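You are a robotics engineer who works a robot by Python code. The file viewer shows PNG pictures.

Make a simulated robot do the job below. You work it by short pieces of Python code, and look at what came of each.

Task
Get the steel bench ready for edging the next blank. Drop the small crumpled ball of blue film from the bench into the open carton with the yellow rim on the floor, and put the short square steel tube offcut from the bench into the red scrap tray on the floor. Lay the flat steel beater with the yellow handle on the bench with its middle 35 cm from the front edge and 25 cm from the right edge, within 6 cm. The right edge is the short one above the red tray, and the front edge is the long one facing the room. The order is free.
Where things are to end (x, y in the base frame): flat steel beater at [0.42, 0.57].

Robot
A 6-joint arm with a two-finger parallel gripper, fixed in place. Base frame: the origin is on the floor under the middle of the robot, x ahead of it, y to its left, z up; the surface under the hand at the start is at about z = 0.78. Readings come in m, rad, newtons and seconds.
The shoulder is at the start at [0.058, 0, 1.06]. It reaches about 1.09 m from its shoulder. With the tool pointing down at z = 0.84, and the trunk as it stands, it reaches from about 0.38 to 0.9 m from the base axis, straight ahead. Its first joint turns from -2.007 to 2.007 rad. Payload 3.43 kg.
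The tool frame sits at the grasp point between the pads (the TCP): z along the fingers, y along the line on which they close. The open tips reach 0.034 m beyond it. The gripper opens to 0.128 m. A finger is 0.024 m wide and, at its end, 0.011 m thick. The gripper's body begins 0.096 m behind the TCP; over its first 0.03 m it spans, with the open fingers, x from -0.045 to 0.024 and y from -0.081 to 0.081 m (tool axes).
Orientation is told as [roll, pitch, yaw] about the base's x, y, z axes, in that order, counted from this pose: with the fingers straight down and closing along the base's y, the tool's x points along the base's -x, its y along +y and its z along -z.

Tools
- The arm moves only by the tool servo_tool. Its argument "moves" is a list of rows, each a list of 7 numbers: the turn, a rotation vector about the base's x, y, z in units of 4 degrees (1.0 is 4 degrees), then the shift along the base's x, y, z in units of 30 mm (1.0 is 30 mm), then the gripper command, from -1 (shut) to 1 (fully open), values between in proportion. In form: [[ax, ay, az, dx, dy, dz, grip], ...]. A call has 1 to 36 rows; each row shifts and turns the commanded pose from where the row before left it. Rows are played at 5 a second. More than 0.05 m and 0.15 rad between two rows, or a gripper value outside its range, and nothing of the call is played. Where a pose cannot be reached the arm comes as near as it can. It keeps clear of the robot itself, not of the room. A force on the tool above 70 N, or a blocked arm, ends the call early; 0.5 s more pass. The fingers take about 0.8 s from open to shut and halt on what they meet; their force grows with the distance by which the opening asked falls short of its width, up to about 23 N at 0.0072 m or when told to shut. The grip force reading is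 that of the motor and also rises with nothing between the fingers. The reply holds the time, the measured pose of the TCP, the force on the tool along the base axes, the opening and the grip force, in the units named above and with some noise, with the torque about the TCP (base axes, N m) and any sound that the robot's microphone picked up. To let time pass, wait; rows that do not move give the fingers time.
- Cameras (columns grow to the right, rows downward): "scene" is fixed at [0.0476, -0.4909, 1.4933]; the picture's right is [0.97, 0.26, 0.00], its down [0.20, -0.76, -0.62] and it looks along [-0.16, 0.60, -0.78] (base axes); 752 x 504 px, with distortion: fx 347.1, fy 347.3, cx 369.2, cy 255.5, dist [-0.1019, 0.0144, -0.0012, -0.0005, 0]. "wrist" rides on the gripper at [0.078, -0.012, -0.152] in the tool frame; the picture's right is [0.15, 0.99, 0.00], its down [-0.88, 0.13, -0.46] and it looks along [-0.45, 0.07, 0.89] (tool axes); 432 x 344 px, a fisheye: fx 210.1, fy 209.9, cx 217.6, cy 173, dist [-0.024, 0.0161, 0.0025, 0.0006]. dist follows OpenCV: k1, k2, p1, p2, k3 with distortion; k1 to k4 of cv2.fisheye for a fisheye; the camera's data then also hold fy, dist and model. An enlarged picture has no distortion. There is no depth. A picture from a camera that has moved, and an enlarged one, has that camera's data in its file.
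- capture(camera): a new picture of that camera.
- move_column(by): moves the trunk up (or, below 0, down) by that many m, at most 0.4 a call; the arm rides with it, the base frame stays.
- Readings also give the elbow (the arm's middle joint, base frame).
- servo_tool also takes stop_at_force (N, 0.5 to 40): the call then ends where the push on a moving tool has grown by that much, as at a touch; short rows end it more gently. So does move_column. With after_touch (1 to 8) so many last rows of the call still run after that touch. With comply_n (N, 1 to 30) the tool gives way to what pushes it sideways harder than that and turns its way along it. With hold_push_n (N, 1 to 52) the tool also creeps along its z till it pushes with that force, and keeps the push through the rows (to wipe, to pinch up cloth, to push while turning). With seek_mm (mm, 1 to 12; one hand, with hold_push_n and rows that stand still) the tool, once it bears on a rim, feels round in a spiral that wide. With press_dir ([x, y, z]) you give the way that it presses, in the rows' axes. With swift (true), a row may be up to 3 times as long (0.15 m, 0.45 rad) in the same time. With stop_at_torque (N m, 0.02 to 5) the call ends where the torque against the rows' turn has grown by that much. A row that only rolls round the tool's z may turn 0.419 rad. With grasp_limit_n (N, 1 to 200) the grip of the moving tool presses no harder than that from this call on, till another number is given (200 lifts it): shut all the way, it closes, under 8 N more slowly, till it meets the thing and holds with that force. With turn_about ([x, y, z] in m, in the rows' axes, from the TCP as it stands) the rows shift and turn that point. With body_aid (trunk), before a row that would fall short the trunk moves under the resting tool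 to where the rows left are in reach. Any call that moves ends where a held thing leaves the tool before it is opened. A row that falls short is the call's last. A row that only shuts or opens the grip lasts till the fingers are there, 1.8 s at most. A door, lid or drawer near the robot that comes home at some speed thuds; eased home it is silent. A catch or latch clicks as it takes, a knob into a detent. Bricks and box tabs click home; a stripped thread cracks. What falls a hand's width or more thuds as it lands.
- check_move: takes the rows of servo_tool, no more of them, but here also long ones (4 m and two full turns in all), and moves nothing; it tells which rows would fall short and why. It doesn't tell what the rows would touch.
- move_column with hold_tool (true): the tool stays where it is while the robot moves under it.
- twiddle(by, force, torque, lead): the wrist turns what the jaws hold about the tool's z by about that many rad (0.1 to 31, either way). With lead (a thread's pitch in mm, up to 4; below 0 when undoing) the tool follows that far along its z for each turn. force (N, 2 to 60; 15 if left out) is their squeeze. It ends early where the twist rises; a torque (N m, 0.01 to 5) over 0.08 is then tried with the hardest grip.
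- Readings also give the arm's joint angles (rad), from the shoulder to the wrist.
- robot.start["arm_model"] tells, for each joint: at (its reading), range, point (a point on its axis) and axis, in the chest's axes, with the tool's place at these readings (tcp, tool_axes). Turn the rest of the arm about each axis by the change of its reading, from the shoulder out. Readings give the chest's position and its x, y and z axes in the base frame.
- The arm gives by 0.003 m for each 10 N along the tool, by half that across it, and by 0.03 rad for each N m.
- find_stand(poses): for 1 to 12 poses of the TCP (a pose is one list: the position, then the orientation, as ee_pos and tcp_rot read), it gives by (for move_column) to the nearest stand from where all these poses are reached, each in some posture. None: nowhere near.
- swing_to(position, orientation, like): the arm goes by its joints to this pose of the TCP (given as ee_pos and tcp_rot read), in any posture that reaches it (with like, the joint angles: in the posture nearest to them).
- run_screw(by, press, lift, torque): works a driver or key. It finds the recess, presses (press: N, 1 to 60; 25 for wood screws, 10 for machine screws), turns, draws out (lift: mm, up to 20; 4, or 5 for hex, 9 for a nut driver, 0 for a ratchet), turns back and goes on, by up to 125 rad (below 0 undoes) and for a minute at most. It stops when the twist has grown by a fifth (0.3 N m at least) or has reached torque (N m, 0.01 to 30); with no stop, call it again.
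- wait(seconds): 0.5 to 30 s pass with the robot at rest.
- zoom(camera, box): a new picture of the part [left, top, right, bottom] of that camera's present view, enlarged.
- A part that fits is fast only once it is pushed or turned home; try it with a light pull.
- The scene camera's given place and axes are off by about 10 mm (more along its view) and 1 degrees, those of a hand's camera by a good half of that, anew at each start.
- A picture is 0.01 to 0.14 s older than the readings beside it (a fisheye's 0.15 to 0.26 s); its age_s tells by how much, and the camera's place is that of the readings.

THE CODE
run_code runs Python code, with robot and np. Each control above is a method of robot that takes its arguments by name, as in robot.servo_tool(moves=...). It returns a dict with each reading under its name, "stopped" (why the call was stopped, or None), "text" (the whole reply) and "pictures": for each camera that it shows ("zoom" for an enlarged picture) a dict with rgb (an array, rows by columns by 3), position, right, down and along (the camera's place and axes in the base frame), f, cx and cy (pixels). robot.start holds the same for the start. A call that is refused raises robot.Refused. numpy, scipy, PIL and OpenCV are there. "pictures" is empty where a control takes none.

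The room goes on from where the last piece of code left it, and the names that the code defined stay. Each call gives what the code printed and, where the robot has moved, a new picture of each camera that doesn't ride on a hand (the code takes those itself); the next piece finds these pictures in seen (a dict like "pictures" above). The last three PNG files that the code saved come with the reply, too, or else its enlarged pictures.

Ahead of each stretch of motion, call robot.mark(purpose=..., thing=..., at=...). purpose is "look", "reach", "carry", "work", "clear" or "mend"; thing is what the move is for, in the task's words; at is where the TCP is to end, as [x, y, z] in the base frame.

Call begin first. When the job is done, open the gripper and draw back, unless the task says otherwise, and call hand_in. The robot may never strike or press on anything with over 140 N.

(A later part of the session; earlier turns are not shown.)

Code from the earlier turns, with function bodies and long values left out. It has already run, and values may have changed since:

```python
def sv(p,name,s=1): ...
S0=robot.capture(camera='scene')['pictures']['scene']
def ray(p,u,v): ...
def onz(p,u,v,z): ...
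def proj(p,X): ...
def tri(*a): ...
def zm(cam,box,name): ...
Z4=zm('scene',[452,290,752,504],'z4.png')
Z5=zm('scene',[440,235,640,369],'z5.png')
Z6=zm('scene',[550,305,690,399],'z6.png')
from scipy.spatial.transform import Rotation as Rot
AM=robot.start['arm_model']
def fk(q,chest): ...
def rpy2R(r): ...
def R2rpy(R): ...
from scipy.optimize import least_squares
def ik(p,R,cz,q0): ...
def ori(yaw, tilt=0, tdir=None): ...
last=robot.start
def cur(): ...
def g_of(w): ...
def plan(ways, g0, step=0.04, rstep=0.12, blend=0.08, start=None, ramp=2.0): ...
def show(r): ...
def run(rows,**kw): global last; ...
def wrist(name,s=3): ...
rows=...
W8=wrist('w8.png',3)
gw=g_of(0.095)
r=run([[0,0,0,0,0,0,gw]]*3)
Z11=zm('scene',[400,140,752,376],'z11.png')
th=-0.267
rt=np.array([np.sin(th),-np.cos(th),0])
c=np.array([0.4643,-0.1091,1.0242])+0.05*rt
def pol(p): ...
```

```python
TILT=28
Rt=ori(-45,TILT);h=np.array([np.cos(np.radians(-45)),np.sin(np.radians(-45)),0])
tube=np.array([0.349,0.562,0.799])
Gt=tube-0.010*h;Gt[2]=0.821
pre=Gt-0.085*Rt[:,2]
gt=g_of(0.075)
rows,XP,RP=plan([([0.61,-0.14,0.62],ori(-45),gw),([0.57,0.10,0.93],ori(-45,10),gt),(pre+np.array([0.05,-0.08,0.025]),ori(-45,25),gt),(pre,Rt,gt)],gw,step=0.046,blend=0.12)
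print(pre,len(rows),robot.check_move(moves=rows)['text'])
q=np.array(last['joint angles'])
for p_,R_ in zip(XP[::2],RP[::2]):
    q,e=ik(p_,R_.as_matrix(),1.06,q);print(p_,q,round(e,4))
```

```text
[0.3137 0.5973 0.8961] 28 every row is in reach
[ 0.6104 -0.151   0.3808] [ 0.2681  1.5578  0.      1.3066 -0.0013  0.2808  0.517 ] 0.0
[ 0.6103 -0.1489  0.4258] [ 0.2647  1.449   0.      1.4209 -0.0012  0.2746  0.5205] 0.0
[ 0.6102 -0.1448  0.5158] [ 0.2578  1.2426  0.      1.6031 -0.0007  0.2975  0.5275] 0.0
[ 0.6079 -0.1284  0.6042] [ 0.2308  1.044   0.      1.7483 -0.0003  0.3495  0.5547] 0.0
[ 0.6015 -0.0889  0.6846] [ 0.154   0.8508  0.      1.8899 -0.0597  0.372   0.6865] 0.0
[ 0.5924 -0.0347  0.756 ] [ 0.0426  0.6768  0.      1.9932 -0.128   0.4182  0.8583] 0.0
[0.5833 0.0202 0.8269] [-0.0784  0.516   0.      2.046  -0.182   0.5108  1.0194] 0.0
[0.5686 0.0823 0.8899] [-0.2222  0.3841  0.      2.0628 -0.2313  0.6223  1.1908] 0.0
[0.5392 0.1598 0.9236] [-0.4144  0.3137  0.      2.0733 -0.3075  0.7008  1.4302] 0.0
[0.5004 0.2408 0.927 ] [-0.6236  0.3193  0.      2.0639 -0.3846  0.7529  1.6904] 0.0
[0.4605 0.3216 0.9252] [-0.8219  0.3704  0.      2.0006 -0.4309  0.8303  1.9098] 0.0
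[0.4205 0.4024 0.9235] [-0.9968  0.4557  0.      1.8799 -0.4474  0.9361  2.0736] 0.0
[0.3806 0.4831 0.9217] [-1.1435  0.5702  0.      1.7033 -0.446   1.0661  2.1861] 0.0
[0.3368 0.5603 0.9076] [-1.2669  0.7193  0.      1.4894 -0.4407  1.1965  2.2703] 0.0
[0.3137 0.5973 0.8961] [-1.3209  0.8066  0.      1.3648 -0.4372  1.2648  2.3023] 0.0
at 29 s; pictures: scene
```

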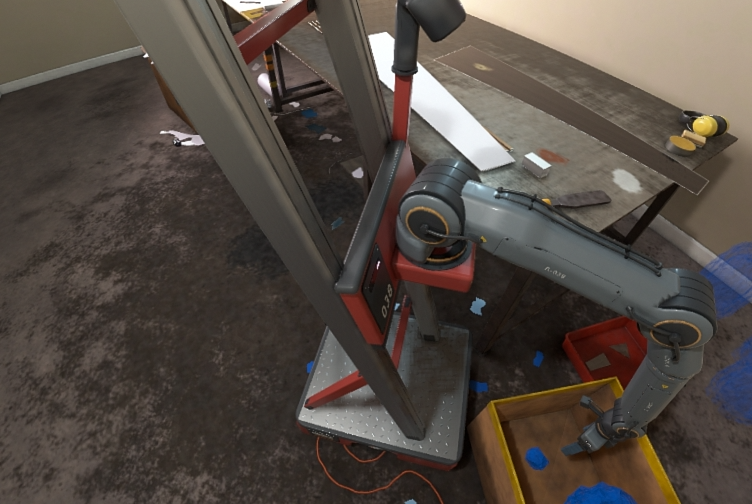

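```python
robot.mark(purpose='reach',thing='short square steel tube offcut',at=[float(x) for x in Gt])
run(rows)
W10=wrist('w10.png',3)
c=proj(W10,tube);print(c)
WZ10=zm('wrist',[int(c[0]-55),int(c[1]-55),int(c[0]+55),int(c[1]+55)],'wz10.png');sv(WZ10,'wz10.png',2)
for P_ in [(0.305,0.579,0.819),(0.332,0.606,0.819),(0.393,0.545,0.819),(0.366,0.518,0.819)]: print(proj(WZ10,P_)*2)
```

```text
{'stopped': None, 't': 34.7, 'ee_pos': [0.3125, 0.5995, 0.8952], 'tcp_rot': [-0.001, -0.489, -0.784], 'contact_force': [-0.3, -1.2, 0.0], 'moment': [-0.01, 0.03, -0.01], 'width': 0.0748, 'grip_force': 0.0, 'joint angles': [-1.325, 0.812, 0.0, 1.356, -0.438, 1.271, 2.302], 'chest position': [0.0589, 0.0005, 1.0599]}
[216.6981 134.5841]
[338.7127 337.8406]
[590.6231 375.8424]
[498.5358 708.4202]
[306.5268 682.5619]
at 35 s; pictures: scene, w10.png, wz10.png
```

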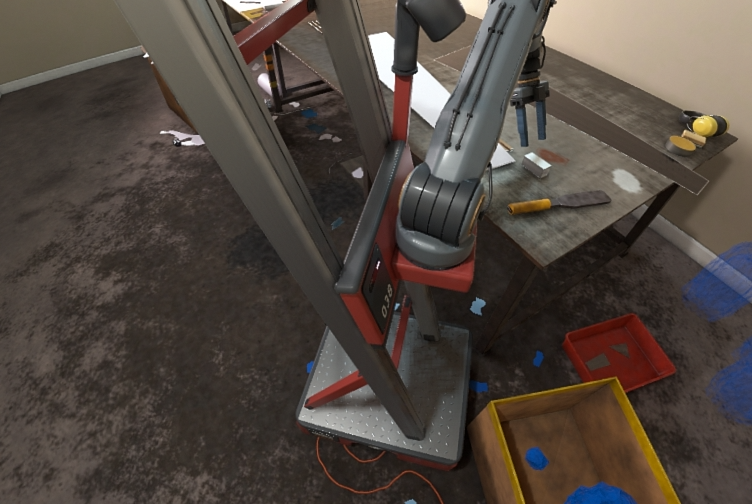

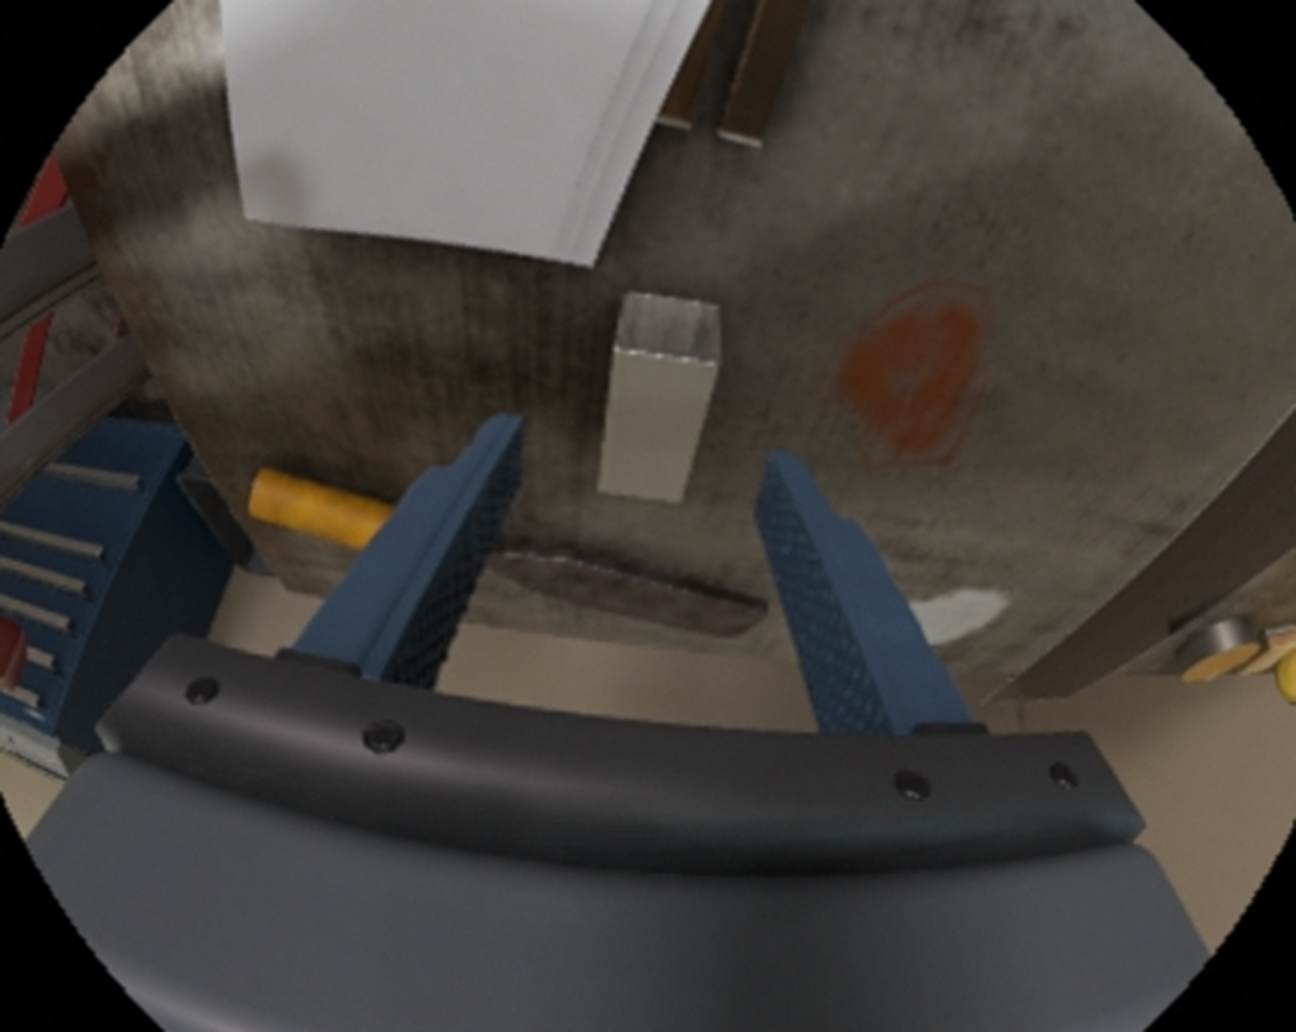

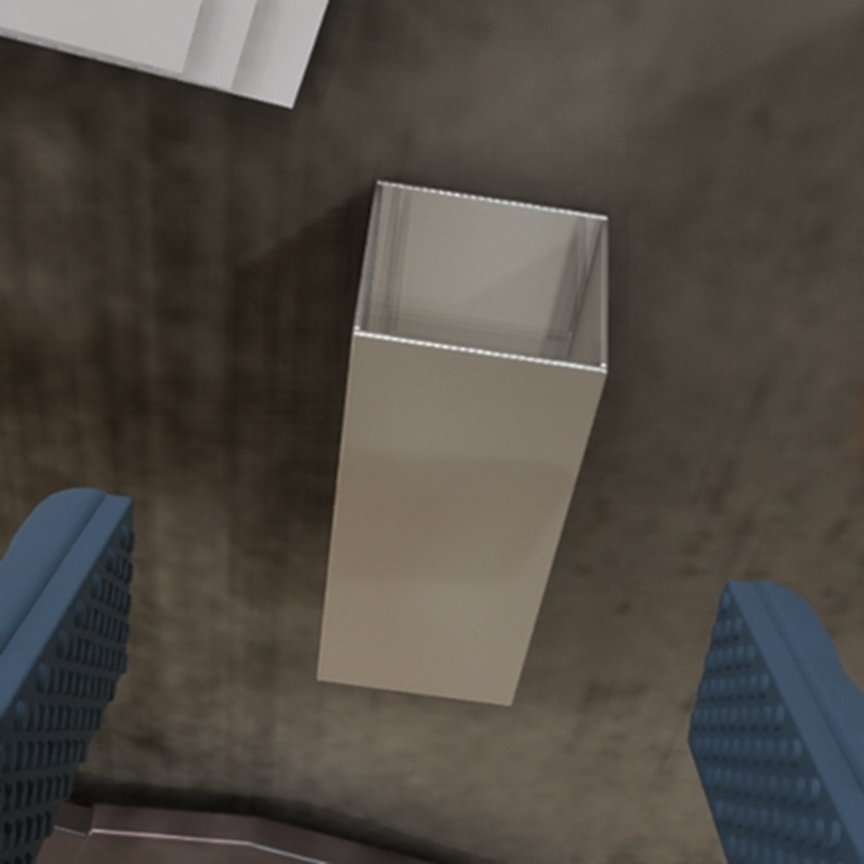

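```python
C4=np.array([onz(WZ10,u/2,v/2,0.819) for u,v in [(355,330),(606,370),(512,706),(317,680)]]);print(C4,C4.mean(0))
tube=C4.mean(0)+0.002*np.array([0.707,0.707,0]);tube[2]=0.799
Gt=tube-0.010*h;Gt[2]=0.8215
print(Gt)
robot.mark(purpose='reach',thing='short square steel tube offcut',at=[float(x) for x in Gt])
rows,XP,RP=plan([(Gt,Rt,gt)],gt,step=0.025)
run(rows)
run([[0,0,0,0,0,0,-1]],grasp_limit_n=20)
W11=wrist('w11.png',2)
Z12=zm('scene',[490,115,590,190],'z12.png')
```

```text
[[0.3053 0.582  0.819 ]
 [0.3323 0.6085 0.819 ]
 [0.3938 0.5477 0.819 ]
 [0.3665 0.5203 0.819 ]] [0.3495 0.5646 0.819 ]
[0.3438 0.5731 0.8215]
{'stopped': None, 't': 36.2, 'ee_pos': [0.3443, 0.5728, 0.8218], 'tcp_rot': [-0.001, -0.489, -0.781], 'contact_force': [0.2, -0.3, -0.6], 'moment': [-0.03, 0.01, -0.01], 'width': 0.0748, 'grip_force': 0.1, 'joint angles': [-1.269, 0.878, 0.0, 1.438, -0.482, 1.119, 2.33], 'chest position': [0.0589, 0.0005, 1.0598]}
{'stopped': None, 't': 37.8, 'ee_pos': [0.3456, 0.5732, 0.8206], 'tcp_rot': [-0.002, -0.49, -0.784], 'contact_force': [0.6, -1.3, 0.6], 'moment': [-0.03, -0.01, -0.04], 'width': 0.0378, 'grip_force': 18.4, 'joint angles': [-1.271, 0.878, 0.0, 1.435, -0.482, 1.122, 2.33], 'chest position': [0.0589, 0.0005, 1.0599]}
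at 38 s; pictures: scene, w11.png, z12.png
```

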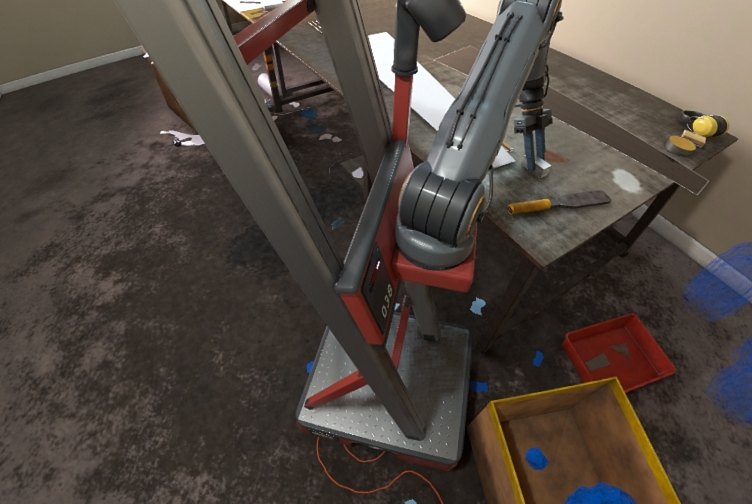

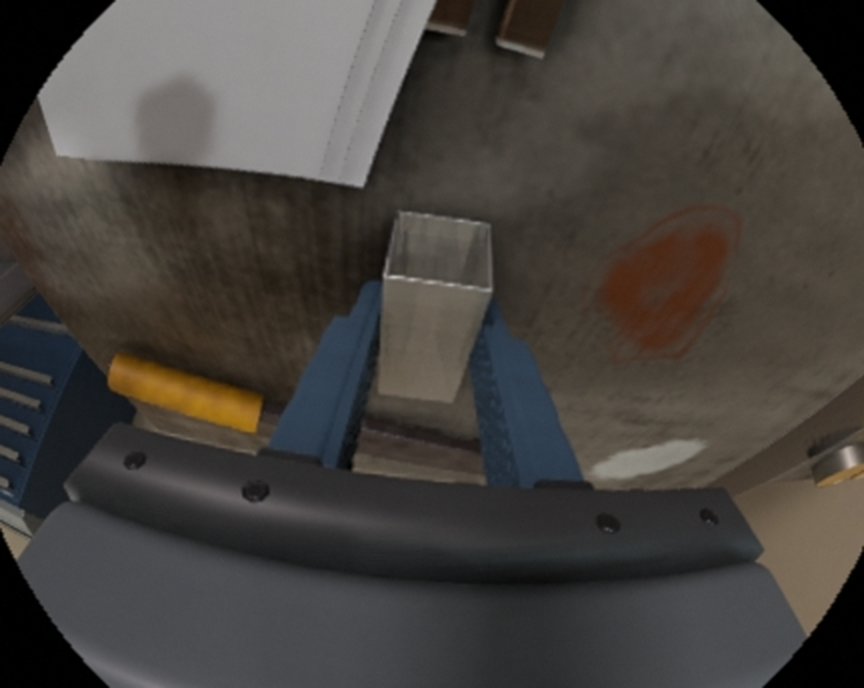

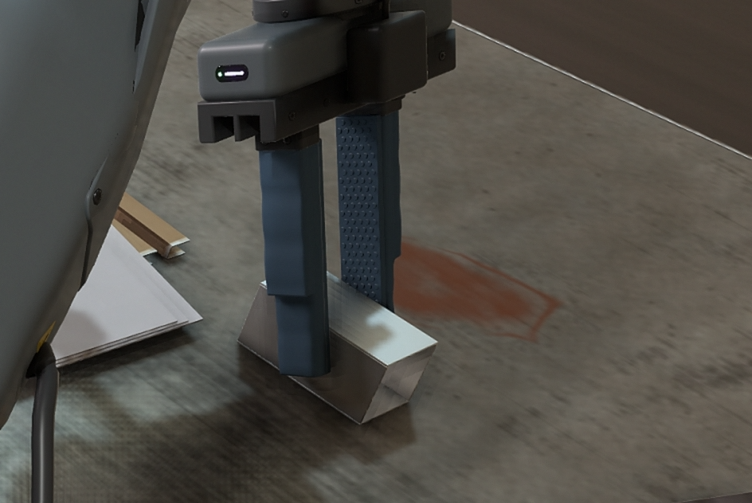

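```python
ex=np.array([0.701,0.713,0]);ey=np.array([-0.713,0.701,0]);BC=np.array([0.355,0.139,0])
def dbox(p,o,e1,e2,lo,hi):
    l=np.array([(p-o)@e1,(p-o)@e2,p[2]]);return np.linalg.norm(np.maximum(0,np.maximum(np.array(lo)-l,l-np.array(hi))))
c1=np.array([0.925,0.38,0]);c2=np.array([0.38,-0.925,0]);CO=np.array([0.340,-0.088,0])
obs={'top':lambda p:dbox(p,BC,ex,ey,[0,0,0.755],[0.95,2,0.78]),
     'frame':lambda p:dbox(p,BC,ex,ey,[0.07,0.04,0],[0.8,2,0.76]),
     'carton':lambda p:dbox(p,CO,c1,c2,[0,0,0],[0.48,0.57,0.36])}
def clear(q,cz):
    P,R=fk(q,[0.058,0.0,cz]);sp=[]
    for s in np.linspace(0,1,12): sp+=[(P[1]+s*(P[3]-P[1]),0.07),(P[3]+s*(P[5]-P[3]),0.07-0.02*s)]
    for s in np.linspace(0,1,5): sp+=[(P[5]+s*0.11*R[:,2],0.05)]
    sp+=[(P[7]+R@np.array([0.078,-0.012,-0.152]),0.03),(P[7]+R@np.array([0,0.06,-0.11]),0.035),(P[7]+R@np.array([0,-0.06,-0.11]),0.035)]
    return {k:round(min(f(p)-r for p,r in sp),3) for k,f in obs.items()}
def PP(r,th,z): return np.array([0.058+r*np.cos(np.radians(th)),r*np.sin(np.radians(th)),z])
p0,_=cur()
rowsA,XP,RP=plan([(p0+[0.005,-0.005,0.10],Rt,-1),([0.70,0.36,0.925],ori(-18,TILT),-1),(PP(0.89,4,0.91),ori(8,TILT),-1)],-1,step=0.044,blend=0.15)
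print(len(rowsA),robot.check_move(moves=rowsA)['text'])
q=np.array(last['joint angles'])
for p_,R_ in zip(XP[::3],RP[::3]):
    q,e=ik(p_,R_.as_matrix(),1.06,q);print(p_,q,round(e,4),clear(q,1.06))
q,e=ik(XP[-1],RP[-1].as_matrix(),1.06,q)
for cz in np.arange(1.06,0.48,-0.057): print(round(cz,3),clear(q,cz))
st=(XP[-1]-[0,0,0.565],RP[-1].as_matrix())
rowsB,XB,RB=plan([(PP(0.91,15.5,0.24),ori(16,TILT),-1),(PP(0.915,15.8,0.05),ori(16,TILT),-1)],-1,start=st,step=0.03)
for p_,R_ in zip(XB,RB):
    q,e=ik(p_,R_.as_matrix(),0.495,q);print(p_,q,round(e,4),clear(q,0.495))
```

```text
22 every row is in reach
[0.3456 0.5732 0.8206] [-1.2673  0.881   0.      1.4324 -0.4807  1.1208  2.3282] 0.0 {'top': np.float64(0.103), 'frame': np.float64(0.123), 'carton': np.float64(0.69)}
[0.3568 0.5648 0.9058] [-1.2478  0.7526  0.      1.4401 -0.464   1.2197  2.255 ] 0.0 {'top': np.float64(0.188), 'frame': np.float64(0.208), 'carton': np.float64(0.69)}
[0.4657 0.4996 0.922 ] [-1.0664  0.6613  0.      1.563  -0.5637  1.0588  2.0132] 0.0 {'top': np.float64(0.204), 'frame': np.float64(0.224), 'carton': np.float64(0.69)}
[0.5784 0.4324 0.9235] [-0.8613  0.6414  0.      1.5949 -0.629   0.8895  1.7396] 0.0 {'top': np.float64(0.206), 'frame': np.float64(0.226), 'carton': np.float64(0.69)}
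[0.685  0.356  0.9233] [-0.6498  0.6593  0.      1.5633 -0.6218  0.73    1.4056] 0.0 {'top': np.float64(0.206), 'frame': np.float64(0.231), 'carton': np.float64(0.677)}
[0.7786 0.2642 0.9201] [-0.437   0.7045  0.      1.4896 -0.498   0.594   0.972 ] 0.0 {'top': np.float64(0.231), 'frame': np.float64(0.267), 'carton': np.float64(0.636)}
[0.8624 0.1633 0.9151] [-0.2339  0.7963  0.      1.3331 -0.2237  0.5475  0.412 ] 0.0 {'top': np.float64(0.314), 'frame': np.float64(0.357), 'carton': np.float64(0.618)}
[0.9389 0.0705 0.9104] [-0.0711  0.959   0.      1.0366  0.0427  0.6584 -0.0831] 0.0 {'top': np.float64(0.339), 'frame': np.float64(0.397), 'carton': np.float64(0.616)}
1.06 {'top': np.float64(0.337), 'frame': np.float64(0.395), 'carton': np.float64(0.616)}
1.003 {'top': np.float64(0.291), 'frame': np.float64(0.35), 'carton': np.float64(0.56)}
0.946 {'top': np.float64(0.245), 'frame': np.float64(0.307), 'carton': np.float64(0.503)}
0.889 {'top': np.float64(0.2), 'frame': np.float64(0.265), 'carton': np.float64(0.447)}
0.832 {'top': np.float64(0.156), 'frame': np.float64(0.226), 'carton': np.float64(0.39)}
0.775 {'top': np.float64(0.116), 'frame': np.float64(0.191), 'carton': np.float64(0.333)}
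0.718 {'top': np.float64(0.082), 'frame': np.float64(0.162), 'carton': np.float64(0.276)}
0.661 {'top': np.float64(0.059), 'frame': np.float64(0.14), 'carton': np.float64(0.219)}
0.604 {'top': np.float64(0.052), 'frame': np.float64(0.13), 'carton': np.float64(0.162)}
0.547 {'top': np.float64(0.059), 'frame': np.float64(0.129), 'carton': np.float64(0.105)}
0.49 {'top': np.float64(0.081), 'frame': np.float64(0.129), 'carton': np.float64(0.048)}
[0.9458 0.0621 0.345 ] [-0.0576  0.9794  0.      0.9985  0.0614  0.6774 -0.1205] 0.0 {'top': np.float64(0.078), 'frame': np.float64(0.129), 'carton': np.float64(0.053)}
[0.9454 0.0685 0.3413] [-0.0652  0.9833  0.      1.0002  0.0599  0.6716 -0.1172] 0.0 {'top': np.float64(0.077), 'frame': np.float64(0.126), 'carton': np.float64(0.049)}
[0.9443 0.0878 0.3301] [-0.0879  0.9964  0.      1.0029  0.0551  0.6555 -0.107 ] 0.0 {'top': np.float64(0.074), 'frame': np.float64(0.119), 'carton': np.float64(0.038)}
[0.9427 0.1134 0.3152] [-0.1181  1.0165  0.      1.0011  0.0483  0.6367 -0.093 ] 0.0 {'top': np.float64(0.071), 'frame': np.float64(0.108), 'carton': np.float64(0.025)}
[0.9412 0.1391 0.3003] [-0.1481  1.0399  0.      0.9929  0.0411  0.6211 -0.0785] 0.0 {'top': np.float64(0.07), 'frame': np.float64(0.098), 'carton': np.float64(0.014)}
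[0.9396 0.1648 0.2854] [-0.178   1.0664  0.      0.9783  0.0335  0.6089 -0.0637] 0.0 {'top': np.float64(0.072), 'frame': np.float64(0.088), 'carton': np.float64(0.012)}
[0.9381 0.19   0.2697] [-0.2069  1.0971  0.      0.9573  0.0267  0.599  -0.0506] 0.0 {'top': np.float64(0.076), 'frame': np.float64(0.077), 'carton': np.float64(0.025)}
[0.937  0.212  0.2498] [-0.2313  1.1354  0.      0.931   0.0248  0.5869 -0.0467] 0.0 {'top': np.float64(0.084), 'frame': np.float64(0.069), 'carton': np.float64(0.042)}
[0.9362 0.2291 0.2256] [-0.2498  1.1811  0.      0.9006  0.0255  0.5716 -0.0476] 0.0 {'top': np.float64(0.098), 'frame': np.float64(0.062), 'carton': np.float64(0.056)}
[0.936  0.2401 0.1981] [-0.2634  1.2319  0.      0.8675  0.0141  0.5536 -0.0262] 0.0 {'top': np.float64(0.114), 'frame': np.float64(0.057), 'carton': np.float64(0.067)}
[0.9362 0.2452 0.1688] [-0.2695  1.286   0.      0.8318  0.0089  0.5353 -0.0165] 0.0 {'top': np.float64(0.133), 'frame': np.float64(0.055), 'carton': np.float64(0.066)}
[0.9368 0.2463 0.1391] [-0.2707  1.3427  0.      0.7909  0.0081  0.5193 -0.0147] 0.0 {'top': np.float64(0.153), 'frame': np.float64(0.055), 'carton': np.float64(0.055)}
[0.9373 0.2473 0.1094] [-0.2716  1.4049  0.      0.7383  0.0073  0.5098 -0.0133] 0.0 {'top': np.float64(0.173), 'frame': np.float64(0.055), 'carton': np.float64(0.05)}
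[0.9379 0.2482 0.0797] [-0.2726  1.4744  0.      0.6699  0.0064  0.5087 -0.0117] 0.0 {'top': np.float64(0.196), 'frame': np.float64(0.055), 'carton': np.float64(0.051)}
[0.9383 0.2489 0.0574] [-0.2733  1.5335  0.      0.6038  0.0057  0.5157 -0.0104] 0.0 {'top': np.float64(0.214), 'frame': np.float64(0.055), 'carton': np.float64(0.051)}
[0.9384 0.2491 0.05  ] [-0.2735  1.5551  0.      0.5777  0.0054  0.5201 -0.0099] 0.0 {'top': np.float64(0.221), 'frame': np.float64(0.055), 'carton': np.float64(0.052)}
at 38 s; pictures: scene
```

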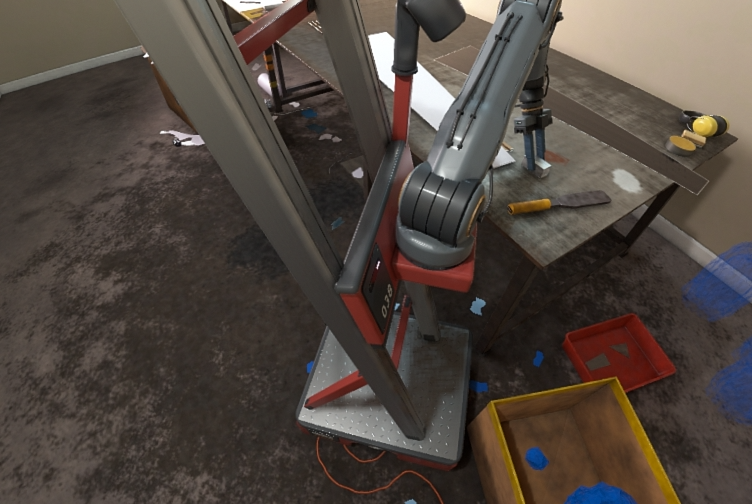

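```python
rowsA,XP,RP=plan([(p0+[0.005,-0.005,0.10],Rt,-1),([0.70,0.36,0.925],ori(-18,TILT),-1),(PP(0.915,4.5,0.915),ori(8,TILT),-1)],-1,step=0.044,blend=0.15)
print(len(rowsA),robot.check_move(moves=rowsA)['text'])
robot.mark(purpose='carry',thing='short square steel tube offcut',at=[0.94,0.25,0.045])
r=run(rowsA)
if r['stopped'] is None and abs(r['width']-0.0378)<0.003:
    last=robot.move_column(by=-0.4);show(last);print(last['text'])
W12=wrist('w12.png',3)
```

```text
23 every row is in reach
{'stopped': None, 't': 42.9, 'ee_pos': [0.9699, 0.0709, 0.9165], 'tcp_rot': [0.007, -0.485, 0.131], 'contact_force': [0.2, -0.1, 0.2], 'moment': [0.02, 0.02, 0.01], 'width': 0.0377, 'grip_force': 18.8, 'joint angles': [-0.066, 1.058, 0.0, 0.831, 0.052, 0.768, -0.094], 'chest position': [0.0589, 0.0003, 1.0598]}
{'stopped': None, 't': 48.3, 'ee_pos': [0.9702, 0.0708, 0.5147], 'tcp_rot': [0.006, -0.485, 0.133], 'contact_force': [0.2, -0.8, -1.5], 'moment': [0.03, 0.04, -0.02], 'width': 0.0377, 'grip_force': 18.7, 'joint angles': [-0.079, 0.75, 0.0, 1.417, 0.065, 0.489, -0.101], 'chest position': [0.1691, -0.0004, 0.6614]}
t: 48.3
ee_pos: [0.9702, 0.0708, 0.5147]
tcp_rot: [0.006, -0.485, 0.133]
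contact_force: [0.2, -0.8, -1.5]
moment: [0.03, 0.04, -0.02]
width: 0.0377
grip_force: 18.7
joint angles: [-0.079, 0.75, 0.0, 1.417, 0.065, 0.489, -0.101]
elbow: [0.4846, 0.0243, 0.9414]
trunk travel left (down, up): [-0.175, 0.615]
chest position: [0.1691, -0.0004, 0.6614]
chest axes: [[1.0, 0.0, -0.0002], [0.0, 1.0, 0.0], [0.0002, 0.0, 1.0]]
at 48 s; pictures: scene, w12.png
```

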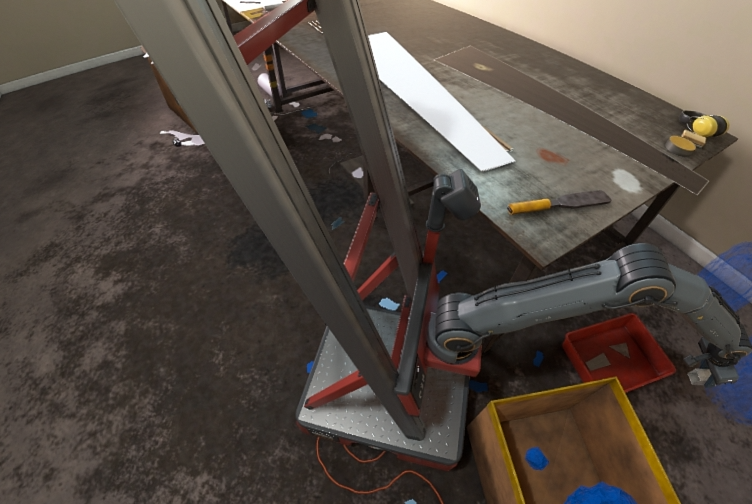

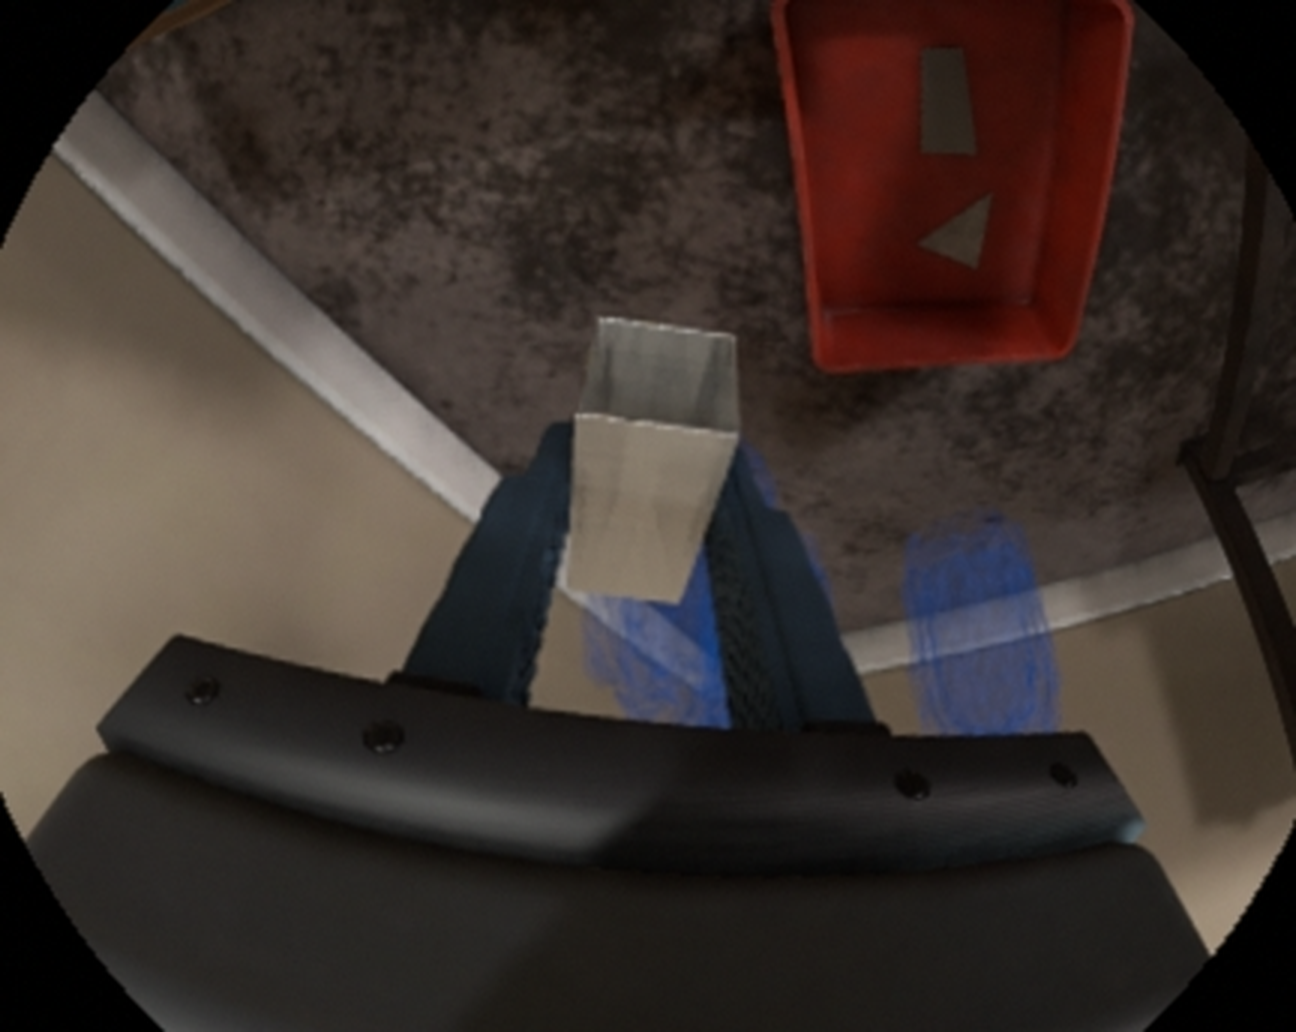

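```python
S1=robot.capture(camera='scene')['pictures']['scene']
print('scraps')
for a,b in [((207,319),(921,47)),((180,281),(962,48)),((268,239),(976,154)),((306,295),(922,152)),((294,208),(992,193)),((383,197),(977,269)),((404,270),(918,243))]:
    print(tri((Z6,*a),(W12,b[0]/3,b[1]/3)))
print('rim far-left',tri((Z6,412,61),(W12,1073/3,356/3)),'far-right',tri((Z6,657,350),(W12,820/3,368/3)),'near-left',tri((Z6,81,146),(W12,1130/3,3/3)))
for z in (0.08,0.1): print(z,[onz(W12,u/3,v/3,z) for u,v in [(773,5),(813,365),(1076,355),(1133,8)]])
print('floor',[onz(W12,u/3,v/3,0.005) for u,v in [(826,310),(1030,302),(1066,10),(800,15)]])
S1s=dict(S1);S1s['position']=S1['position']-np.array([0.1122,-0.0017,-0.3986])
for n,a,b in [('head bottom',(437,41),(463,218)),('head front',(465,17),(480,205)),('mast collar',(405,73),(434,231)),('platform corner low',(466,292),(476,376)),('platform corner top',(472,279),(480,366))]:
    X,e=tri((S0,*a),(S1s,*b));print(n,X-np.array([0.0569,0.0013,1.06]),e)
Z13=zm('scene',[380,150,680,430],'z13.png');sv(Z13,'z13.png',2)
```

```text
scraps
(array([0.8683, 0.2528, 0.0377]), [0.0014, 0.0014])
(array([0.8506, 0.2887, 0.0338]), [0.0016, 0.0016])
(array([0.9392, 0.3531, 0.039 ]), [0.0006, 0.0006])
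(array([0.9628, 0.2999, 0.0426]), [0.0011, 0.0011])
(array([0.9678, 0.3912, 0.0427]), [0.0008, 0.0008])
(array([1.0521, 0.4221, 0.0507]), [0.0007, 0.0007])
(array([1.0509, 0.3411, 0.057 ]), [0.0008, 0.0008])
rim far-left (array([1.0624, 0.5438, 0.1238]), [0.0005, 0.0005]) far-right (array([1.1554, 0.2518, 0.1829]), [0.0048, 0.0048]) near-left (array([0.7324, 0.3663, 0.1107]), [0.0003, 0.0003])
0.08 [array([0.8819, 0.1151, 0.08  ]), array([1.228 , 0.2977, 0.08  ]), array([1.0792, 0.5905, 0.08  ]), array([0.7282, 0.3907, 0.08  ])]
0.1 [array([0.88  , 0.1123, 0.1   ]), array([1.2132, 0.2881, 0.1   ]), array([1.07, 0.57, 0.1 ]), array([0.7321, 0.3777, 0.1   ])]
floor [array([1.1983, 0.3112, 0.005 ]), array([1.0768, 0.545 , 0.005 ]), array([0.7592, 0.3775, 0.005 ]), array([0.889 , 0.1512, 0.005 ])]
head bottom [-0.0556  0.1547  0.2204] [0.0051, 0.0051]
head front [-0.0193  0.1756  0.2554] [0.0016, 0.0016]
mast collar [-0.1131  0.1571  0.1555] [0.0012, 0.0012]
platform corner low [ 0.0843 -0.09   -0.1376] [0.0033, 0.0033]
platform corner top [ 0.0925 -0.0589 -0.1335] [0.003, 0.003]
at 48 s; pictures: z13.png
```

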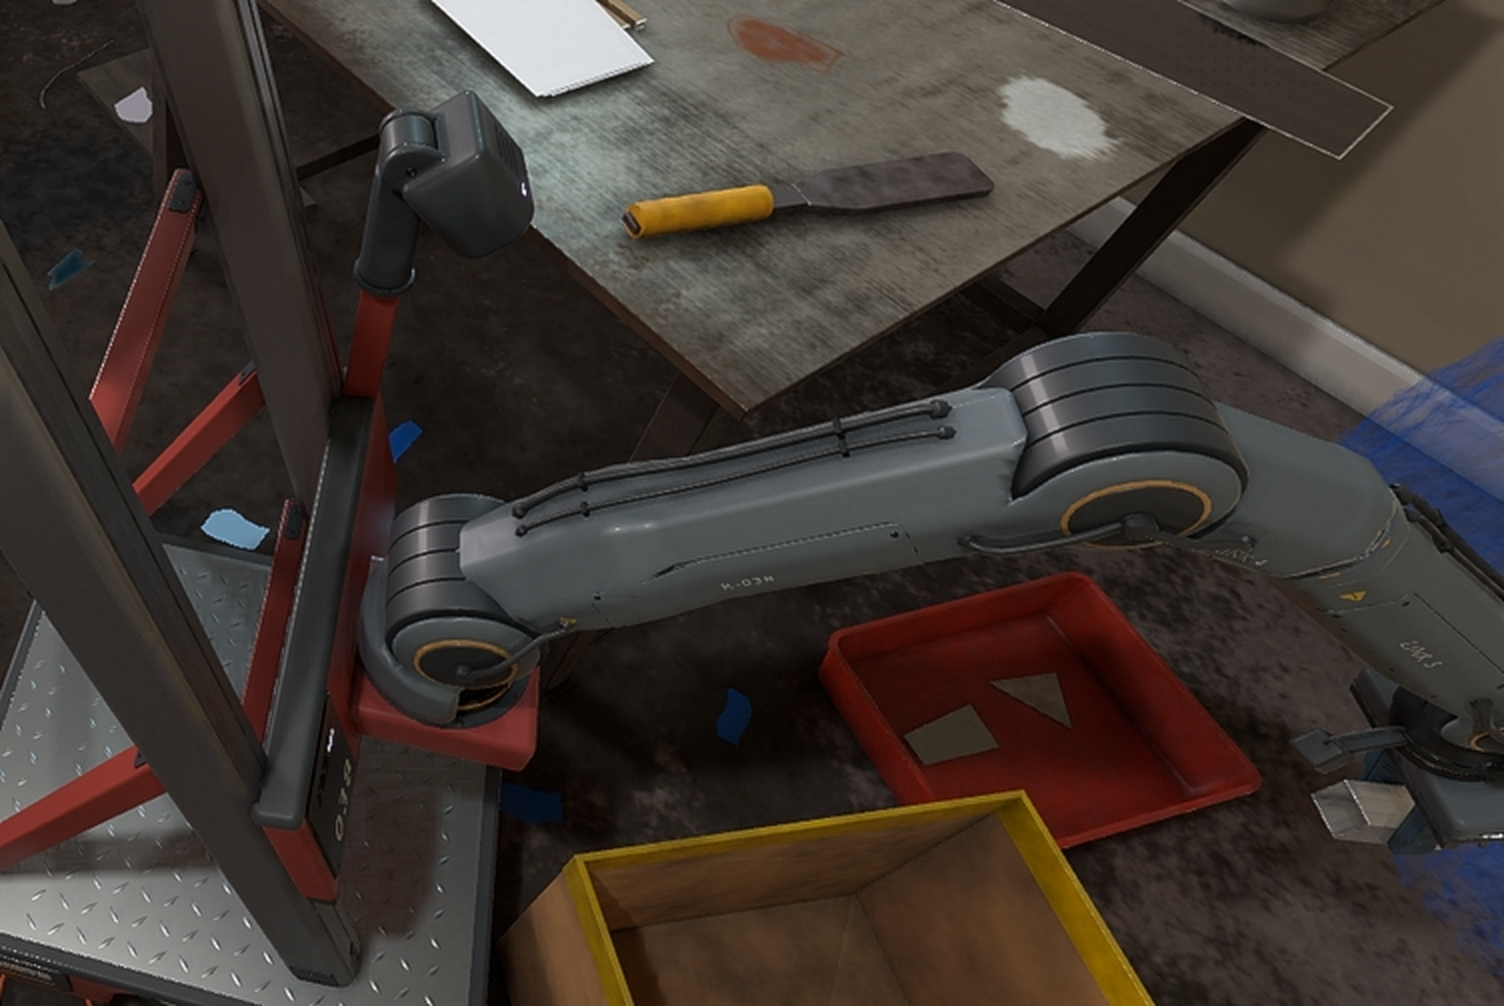

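```python
CH=np.array(last['chest position'])
def ik(p,R,ch,q0):
    idx=[0,1,3,4,5,6];rg=np.array(AM['range'])[idx]
    def f(x):
        q=np.zeros(7);q[idx]=x;P,Rr=fk(q,ch)
        return np.r_[P[7]-p,0.3*Rot.from_matrix(Rr@R.T).as_rotvec()]
    s=least_squares(f,np.clip(np.array(q0)[idx],rg[:,0]+1e-3,rg[:,1]-1e-3),bounds=(rg[:,0],rg[:,1]))
    q=np.zeros(7);q[idx]=s.x;return q,np.linalg.norm(s.fun)
def clear(q,ch):
    P,R=fk(q,ch);sp=[]
    for s in np.linspace(0,1,20): sp+=[(P[1]+s*(P[3]-P[1]),0.075),(P[3]+s*(P[5]-P[3]),0.07-0.02*s)]
    for s in np.linspace(0,1,5): sp+=[(P[5]+s*0.11*R[:,2],0.05)]
    sp+=[(P[7]+R@np.array([0.078,-0.012,-0.152]),0.03),(P[7]+R@np.array([0,0.06,-0.11]),0.035),(P[7]+R@np.array([0,-0.06,-0.11]),0.035)]
    return {k:float(round(min(f(p)-r for p,r in sp),3)) for k,f in obs.items()}
print('scrap',[onz(W12,u/3,v/3,0.005) for u,v in [(921,47),(962,48),(976,154),(922,152)]])
def PP(r,th,z): return np.array([CH[0]+r*np.cos(np.radians(th)),r*np.sin(np.radians(th)),z])
Rd=ori(22,TILT)
rowsB,XB,RB=plan([(PP(0.845,9,0.30),ori(14,TILT),-1),(PP(0.84,17.5,0.185),ori(20,TILT),-1),([0.955,0.262,0.125],Rd,-1)],-1,step=0.032,blend=0.06)
q=np.array(last['joint angles'])
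for p_,R_ in zip(XB,RB):
    q,e=ik(p_,R_.as_matrix(),CH,q);print(p_,q,round(e,4),clear(q,CH))
for z in (0.09,0.06,0.04):
    q,e=ik(np.array([0.955,0.262,z]),Rd,CH,q);print(z,q,round(e,4),clear(q,CH))
print(robot.check_move(moves=rowsB+[[0,0,0,0,0,-1,-1]]*3)['text'])
```

```text
scrap [array([0.87  , 0.2662, 0.005 ]), array([0.8512, 0.3028, 0.005 ]), array([0.9455, 0.3721, 0.005 ]), array([0.9712, 0.3182, 0.005 ])]
[0.9702 0.0708 0.5147] [-0.0791  0.7538  0.      1.4159  0.0662  0.4887 -0.1063] 0.0 {'top': 0.056, 'frame': 0.139, 'carton': 0.224}
[0.9713 0.0728 0.5075] [-0.0814  0.7654  0.      1.4138  0.0685  0.4792 -0.1099] 0.0 {'top': 0.055, 'frame': 0.137, 'carton': 0.217}
[0.9747 0.079  0.486 ] [-0.0882  0.8012  0.      1.4052  0.0757  0.4519 -0.1211] 0.0 {'top': 0.051, 'frame': 0.133, 'carton': 0.196}
[0.9791 0.0872 0.4573] [-0.0971  0.8509  0.      1.3889  0.0863  0.4183 -0.1372] 0.0 {'top': 0.048, 'frame': 0.128, 'carton': 0.169}
[0.9836 0.0954 0.4287] [-0.1059  0.9029  0.      1.367   0.0982  0.3881 -0.1545] 0.0 {'top': 0.045, 'frame': 0.124, 'carton': 0.143}
[0.9881 0.1036 0.4   ] [-0.1146  0.9572  0.      1.3394  0.1111  0.3616 -0.1731] 0.0 {'top': 0.043, 'frame': 0.12, 'carton': 0.117}
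[0.9926 0.1118 0.3713] [-0.1231  1.0136  0.      1.3056  0.1249  0.3389 -0.1926] 0.0 {'top': 0.041, 'frame': 0.116, 'carton': 0.094}
[0.9967 0.1205 0.3427] [-0.1322  1.0717  0.      1.2667  0.1384  0.3199 -0.2113] 0.0 {'top': 0.039, 'frame': 0.114, 'carton': 0.074}
[0.9986 0.1325 0.3152] [-0.1461  1.1265  0.      1.2304  0.1464  0.301  -0.2211] 0.0 {'top': 0.038, 'frame': 0.11, 'carton': 0.06}
[0.9976 0.1483 0.2896] [-0.1652  1.1757  0.      1.1996  0.1526  0.2825 -0.2268] 0.0 {'top': 0.036, 'frame': 0.106, 'carton': 0.052}
[0.9938 0.1675 0.2666] [-0.189   1.218   0.      1.1755  0.1548  0.264  -0.2256] 0.0 {'top': 0.034, 'frame': 0.1, 'carton': 0.051}
[0.988  0.1887 0.246 ] [-0.2163  1.255   0.      1.1558  0.149   0.246  -0.213 ] 0.0 {'top': 0.032, 'frame': 0.093, 'carton': 0.055}
[0.982  0.2101 0.2256] [-0.244   1.294   0.      1.1307  0.1396  0.2314 -0.1963] 0.0 {'top': 0.03, 'frame': 0.086, 'carton': 0.062}
[0.9761 0.2315 0.2052] [-0.2717  1.3356  0.      1.0992  0.1267  0.2206 -0.1759] 0.0 {'top': 0.03, 'frame': 0.079, 'carton': 0.072}
[0.9696 0.2493 0.1819] [-0.2948  1.3828  0.      1.0636  0.1249  0.2088 -0.1711] 0.0 {'top': 0.033, 'frame': 0.073, 'carton': 0.082}
[0.9623 0.2575 0.1539] [-0.3058  1.4355  0.      1.0303  0.1527  0.1901 -0.2044] 0.0 {'top': 0.04, 'frame': 0.07, 'carton': 0.073}
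[0.9568 0.2609 0.1322] [-0.3106  1.4768  0.      1.0035  0.1855  0.1766 -0.244 ] 0.0 {'top': 0.046, 'frame': 0.069, 'carton': 0.065}
[0.955 0.262 0.125] [-0.3122  1.491   0.      0.9935  0.1969  0.1727 -0.2576] 0.0 {'top': 0.048, 'frame': 0.069, 'carton': 0.062}
0.09 [-0.3122  1.5794  0.      0.8977  0.1888  0.1801 -0.2494] 0.0 {'top': 0.064, 'frame': 0.069, 'carton': 0.05}
0.06 [-0.3122  1.6634  0.      0.7964  0.1726  0.1971 -0.2329] 0.0 {'top': 0.078, 'frame': 0.069, 'carton': 0.044}
0.04 [-0.3122  1.7263  0.      0.7139  0.1572  0.2164 -0.2172] 0.0 {'top': 0.089, 'frame': 0.069, 'carton': 0.042}
every row is in reach
at 48 s; pictures: scene
```

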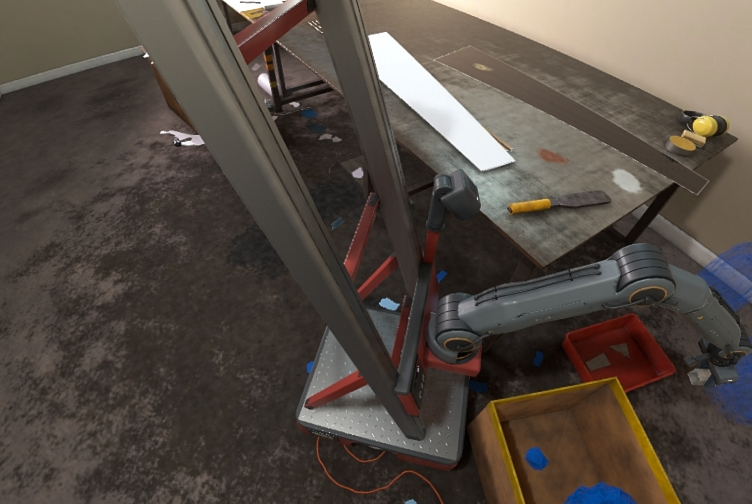

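```python
Rd=ori(20,TILT)
rowsB,XB,RB=plan([(PP(0.845,8.5,0.30),ori(12,TILT),-1),(PP(0.84,17,0.185),ori(19,TILT),-1),([0.958,0.262,0.125],Rd,-1)],-1,step=0.03,blend=0.06)
r=run(rowsB)
W13=wrist('w13.png',3)
Z14=zm('scene',[520,270,720,420],'z14.png')
```

```text
{'stopped': None, 't': 52.4, 'ee_pos': [0.9579, 0.2629, 0.1265], 'tcp_rot': [-0.001, -0.49, 0.348], 'contact_force': [-0.2, 0.3, -1.1], 'moment': [0.01, -0.02, -0.01], 'width': 0.0377, 'grip_force': 18.0, 'joint angles': [-0.316, 1.492, 0.0, 0.984, 0.093, 0.175, -0.12], 'chest position': [0.1691, -0.0003, 0.6614]}
at 52 s; pictures: scene, w13.png, z14.png
```

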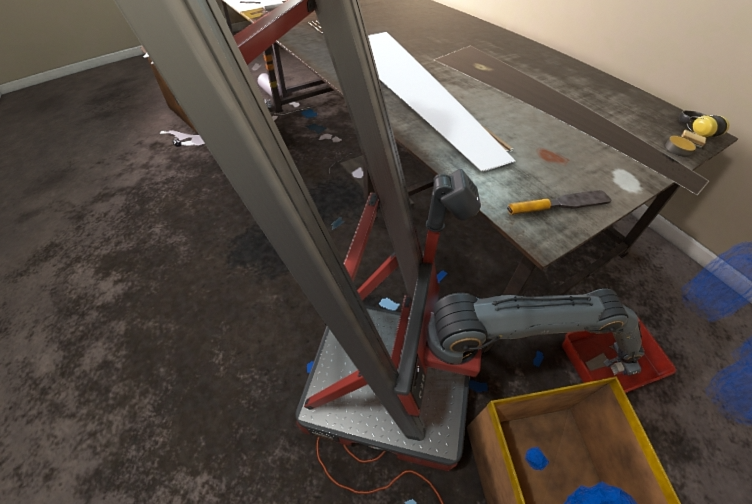

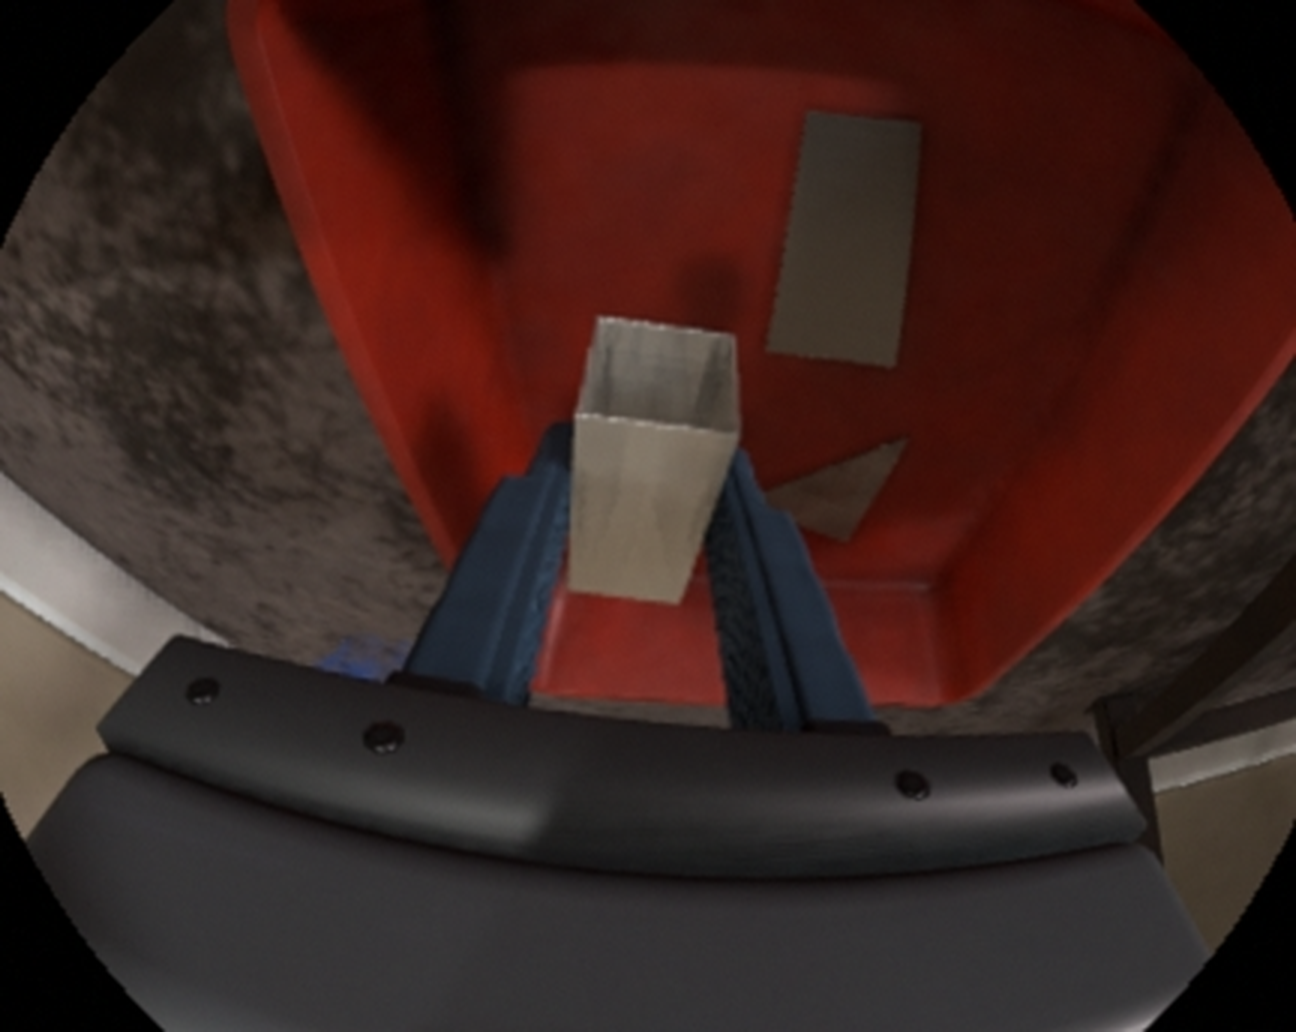

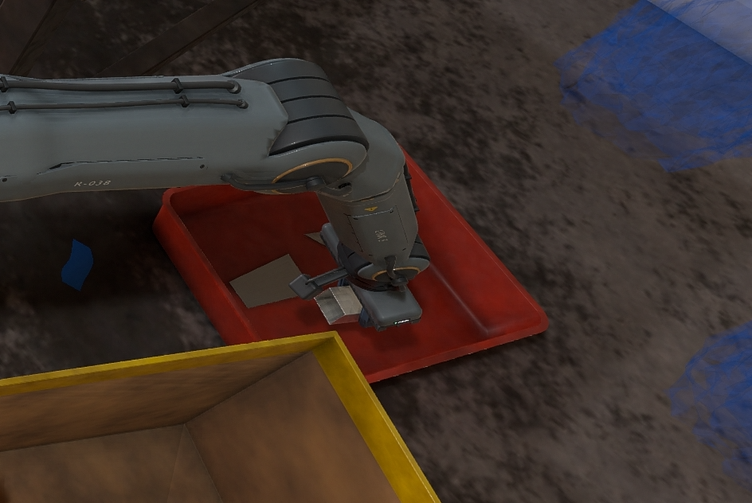

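```python
for a,b in [((807,112),(921,47)),((921,124),(962,48)),((896,367),(976,154)),((768,351),(922,152)),((907,438),(992,193)),((848,541),(977,269))]:
    print(tri((W13,a[0]/3,a[1]/3),(W12,b[0]/3,b[1]/3)))
print('rim far-left',tri((W13,960/3,703/3),(W12,1071/3,357/3)))
for z in (0.08,0.09,0.10):
    print(z,'right rim',[onz(W13,u/3,v/3,z) for u,v in [(229,30),(300,270),(440,565)]],[onz(W12,u/3,v/3,z) for u,v in [(773,8),(795,200),(812,355)]])
print('right floor',[onz(W13,u/3,v/3,0.005) for u,v in [(470,150),(500,300),(525,420)]])
```

```text
(array([0.8702, 0.2659, 0.0075]), [0.0006, 0.0006])
(array([ 0.8518,  0.3119, -0.0159]), [0.0002, 0.0002])
(array([0.9453, 0.3727, 0.0047]), [0.0004, 0.0004])
(array([0.971 , 0.3176, 0.0057]), [0.0003, 0.0003])
(array([0.9766, 0.412 , 0.006 ]), [0.0005, 0.0005])
(array([1.07  , 0.4524, 0.004 ]), [0.0002, 0.0002])
rim far-left (array([1.081 , 0.5697, 0.093 ]), [0.0037, 0.0037])
0.08 right rim [array([0.89  , 0.1067, 0.08  ]), array([0.96  , 0.1393, 0.08  ]), array([1.1108, 0.2193, 0.08  ])] [array([0.8843, 0.1159, 0.08  ]), array([1.0475, 0.1977, 0.08  ]), array([1.2151, 0.2903, 0.08  ])]
0.09 right rim [array([0.8859, 0.1134, 0.09  ]), array([0.951 , 0.1437, 0.09  ]), array([1.0913, 0.2182, 0.09  ])] [array([0.8834, 0.1145, 0.09  ]), array([1.0435, 0.1947, 0.09  ]), array([1.2079, 0.2857, 0.09  ])]
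0.1 right rim [array([0.8817, 0.12  , 0.1   ]), array([0.942 , 0.1482, 0.1   ]), array([1.0719, 0.2171, 0.1   ])] [array([0.8824, 0.1131, 0.1   ]), array([1.0395, 0.1918, 0.1   ]), array([1.2008, 0.281 , 0.1   ])]
right floor [array([0.9415, 0.1679, 0.005 ]), array([1.0049, 0.2022, 0.005 ]), array([1.0726, 0.2375, 0.005 ])]
at 52 s; pictures: none, as the robot has not moved
```

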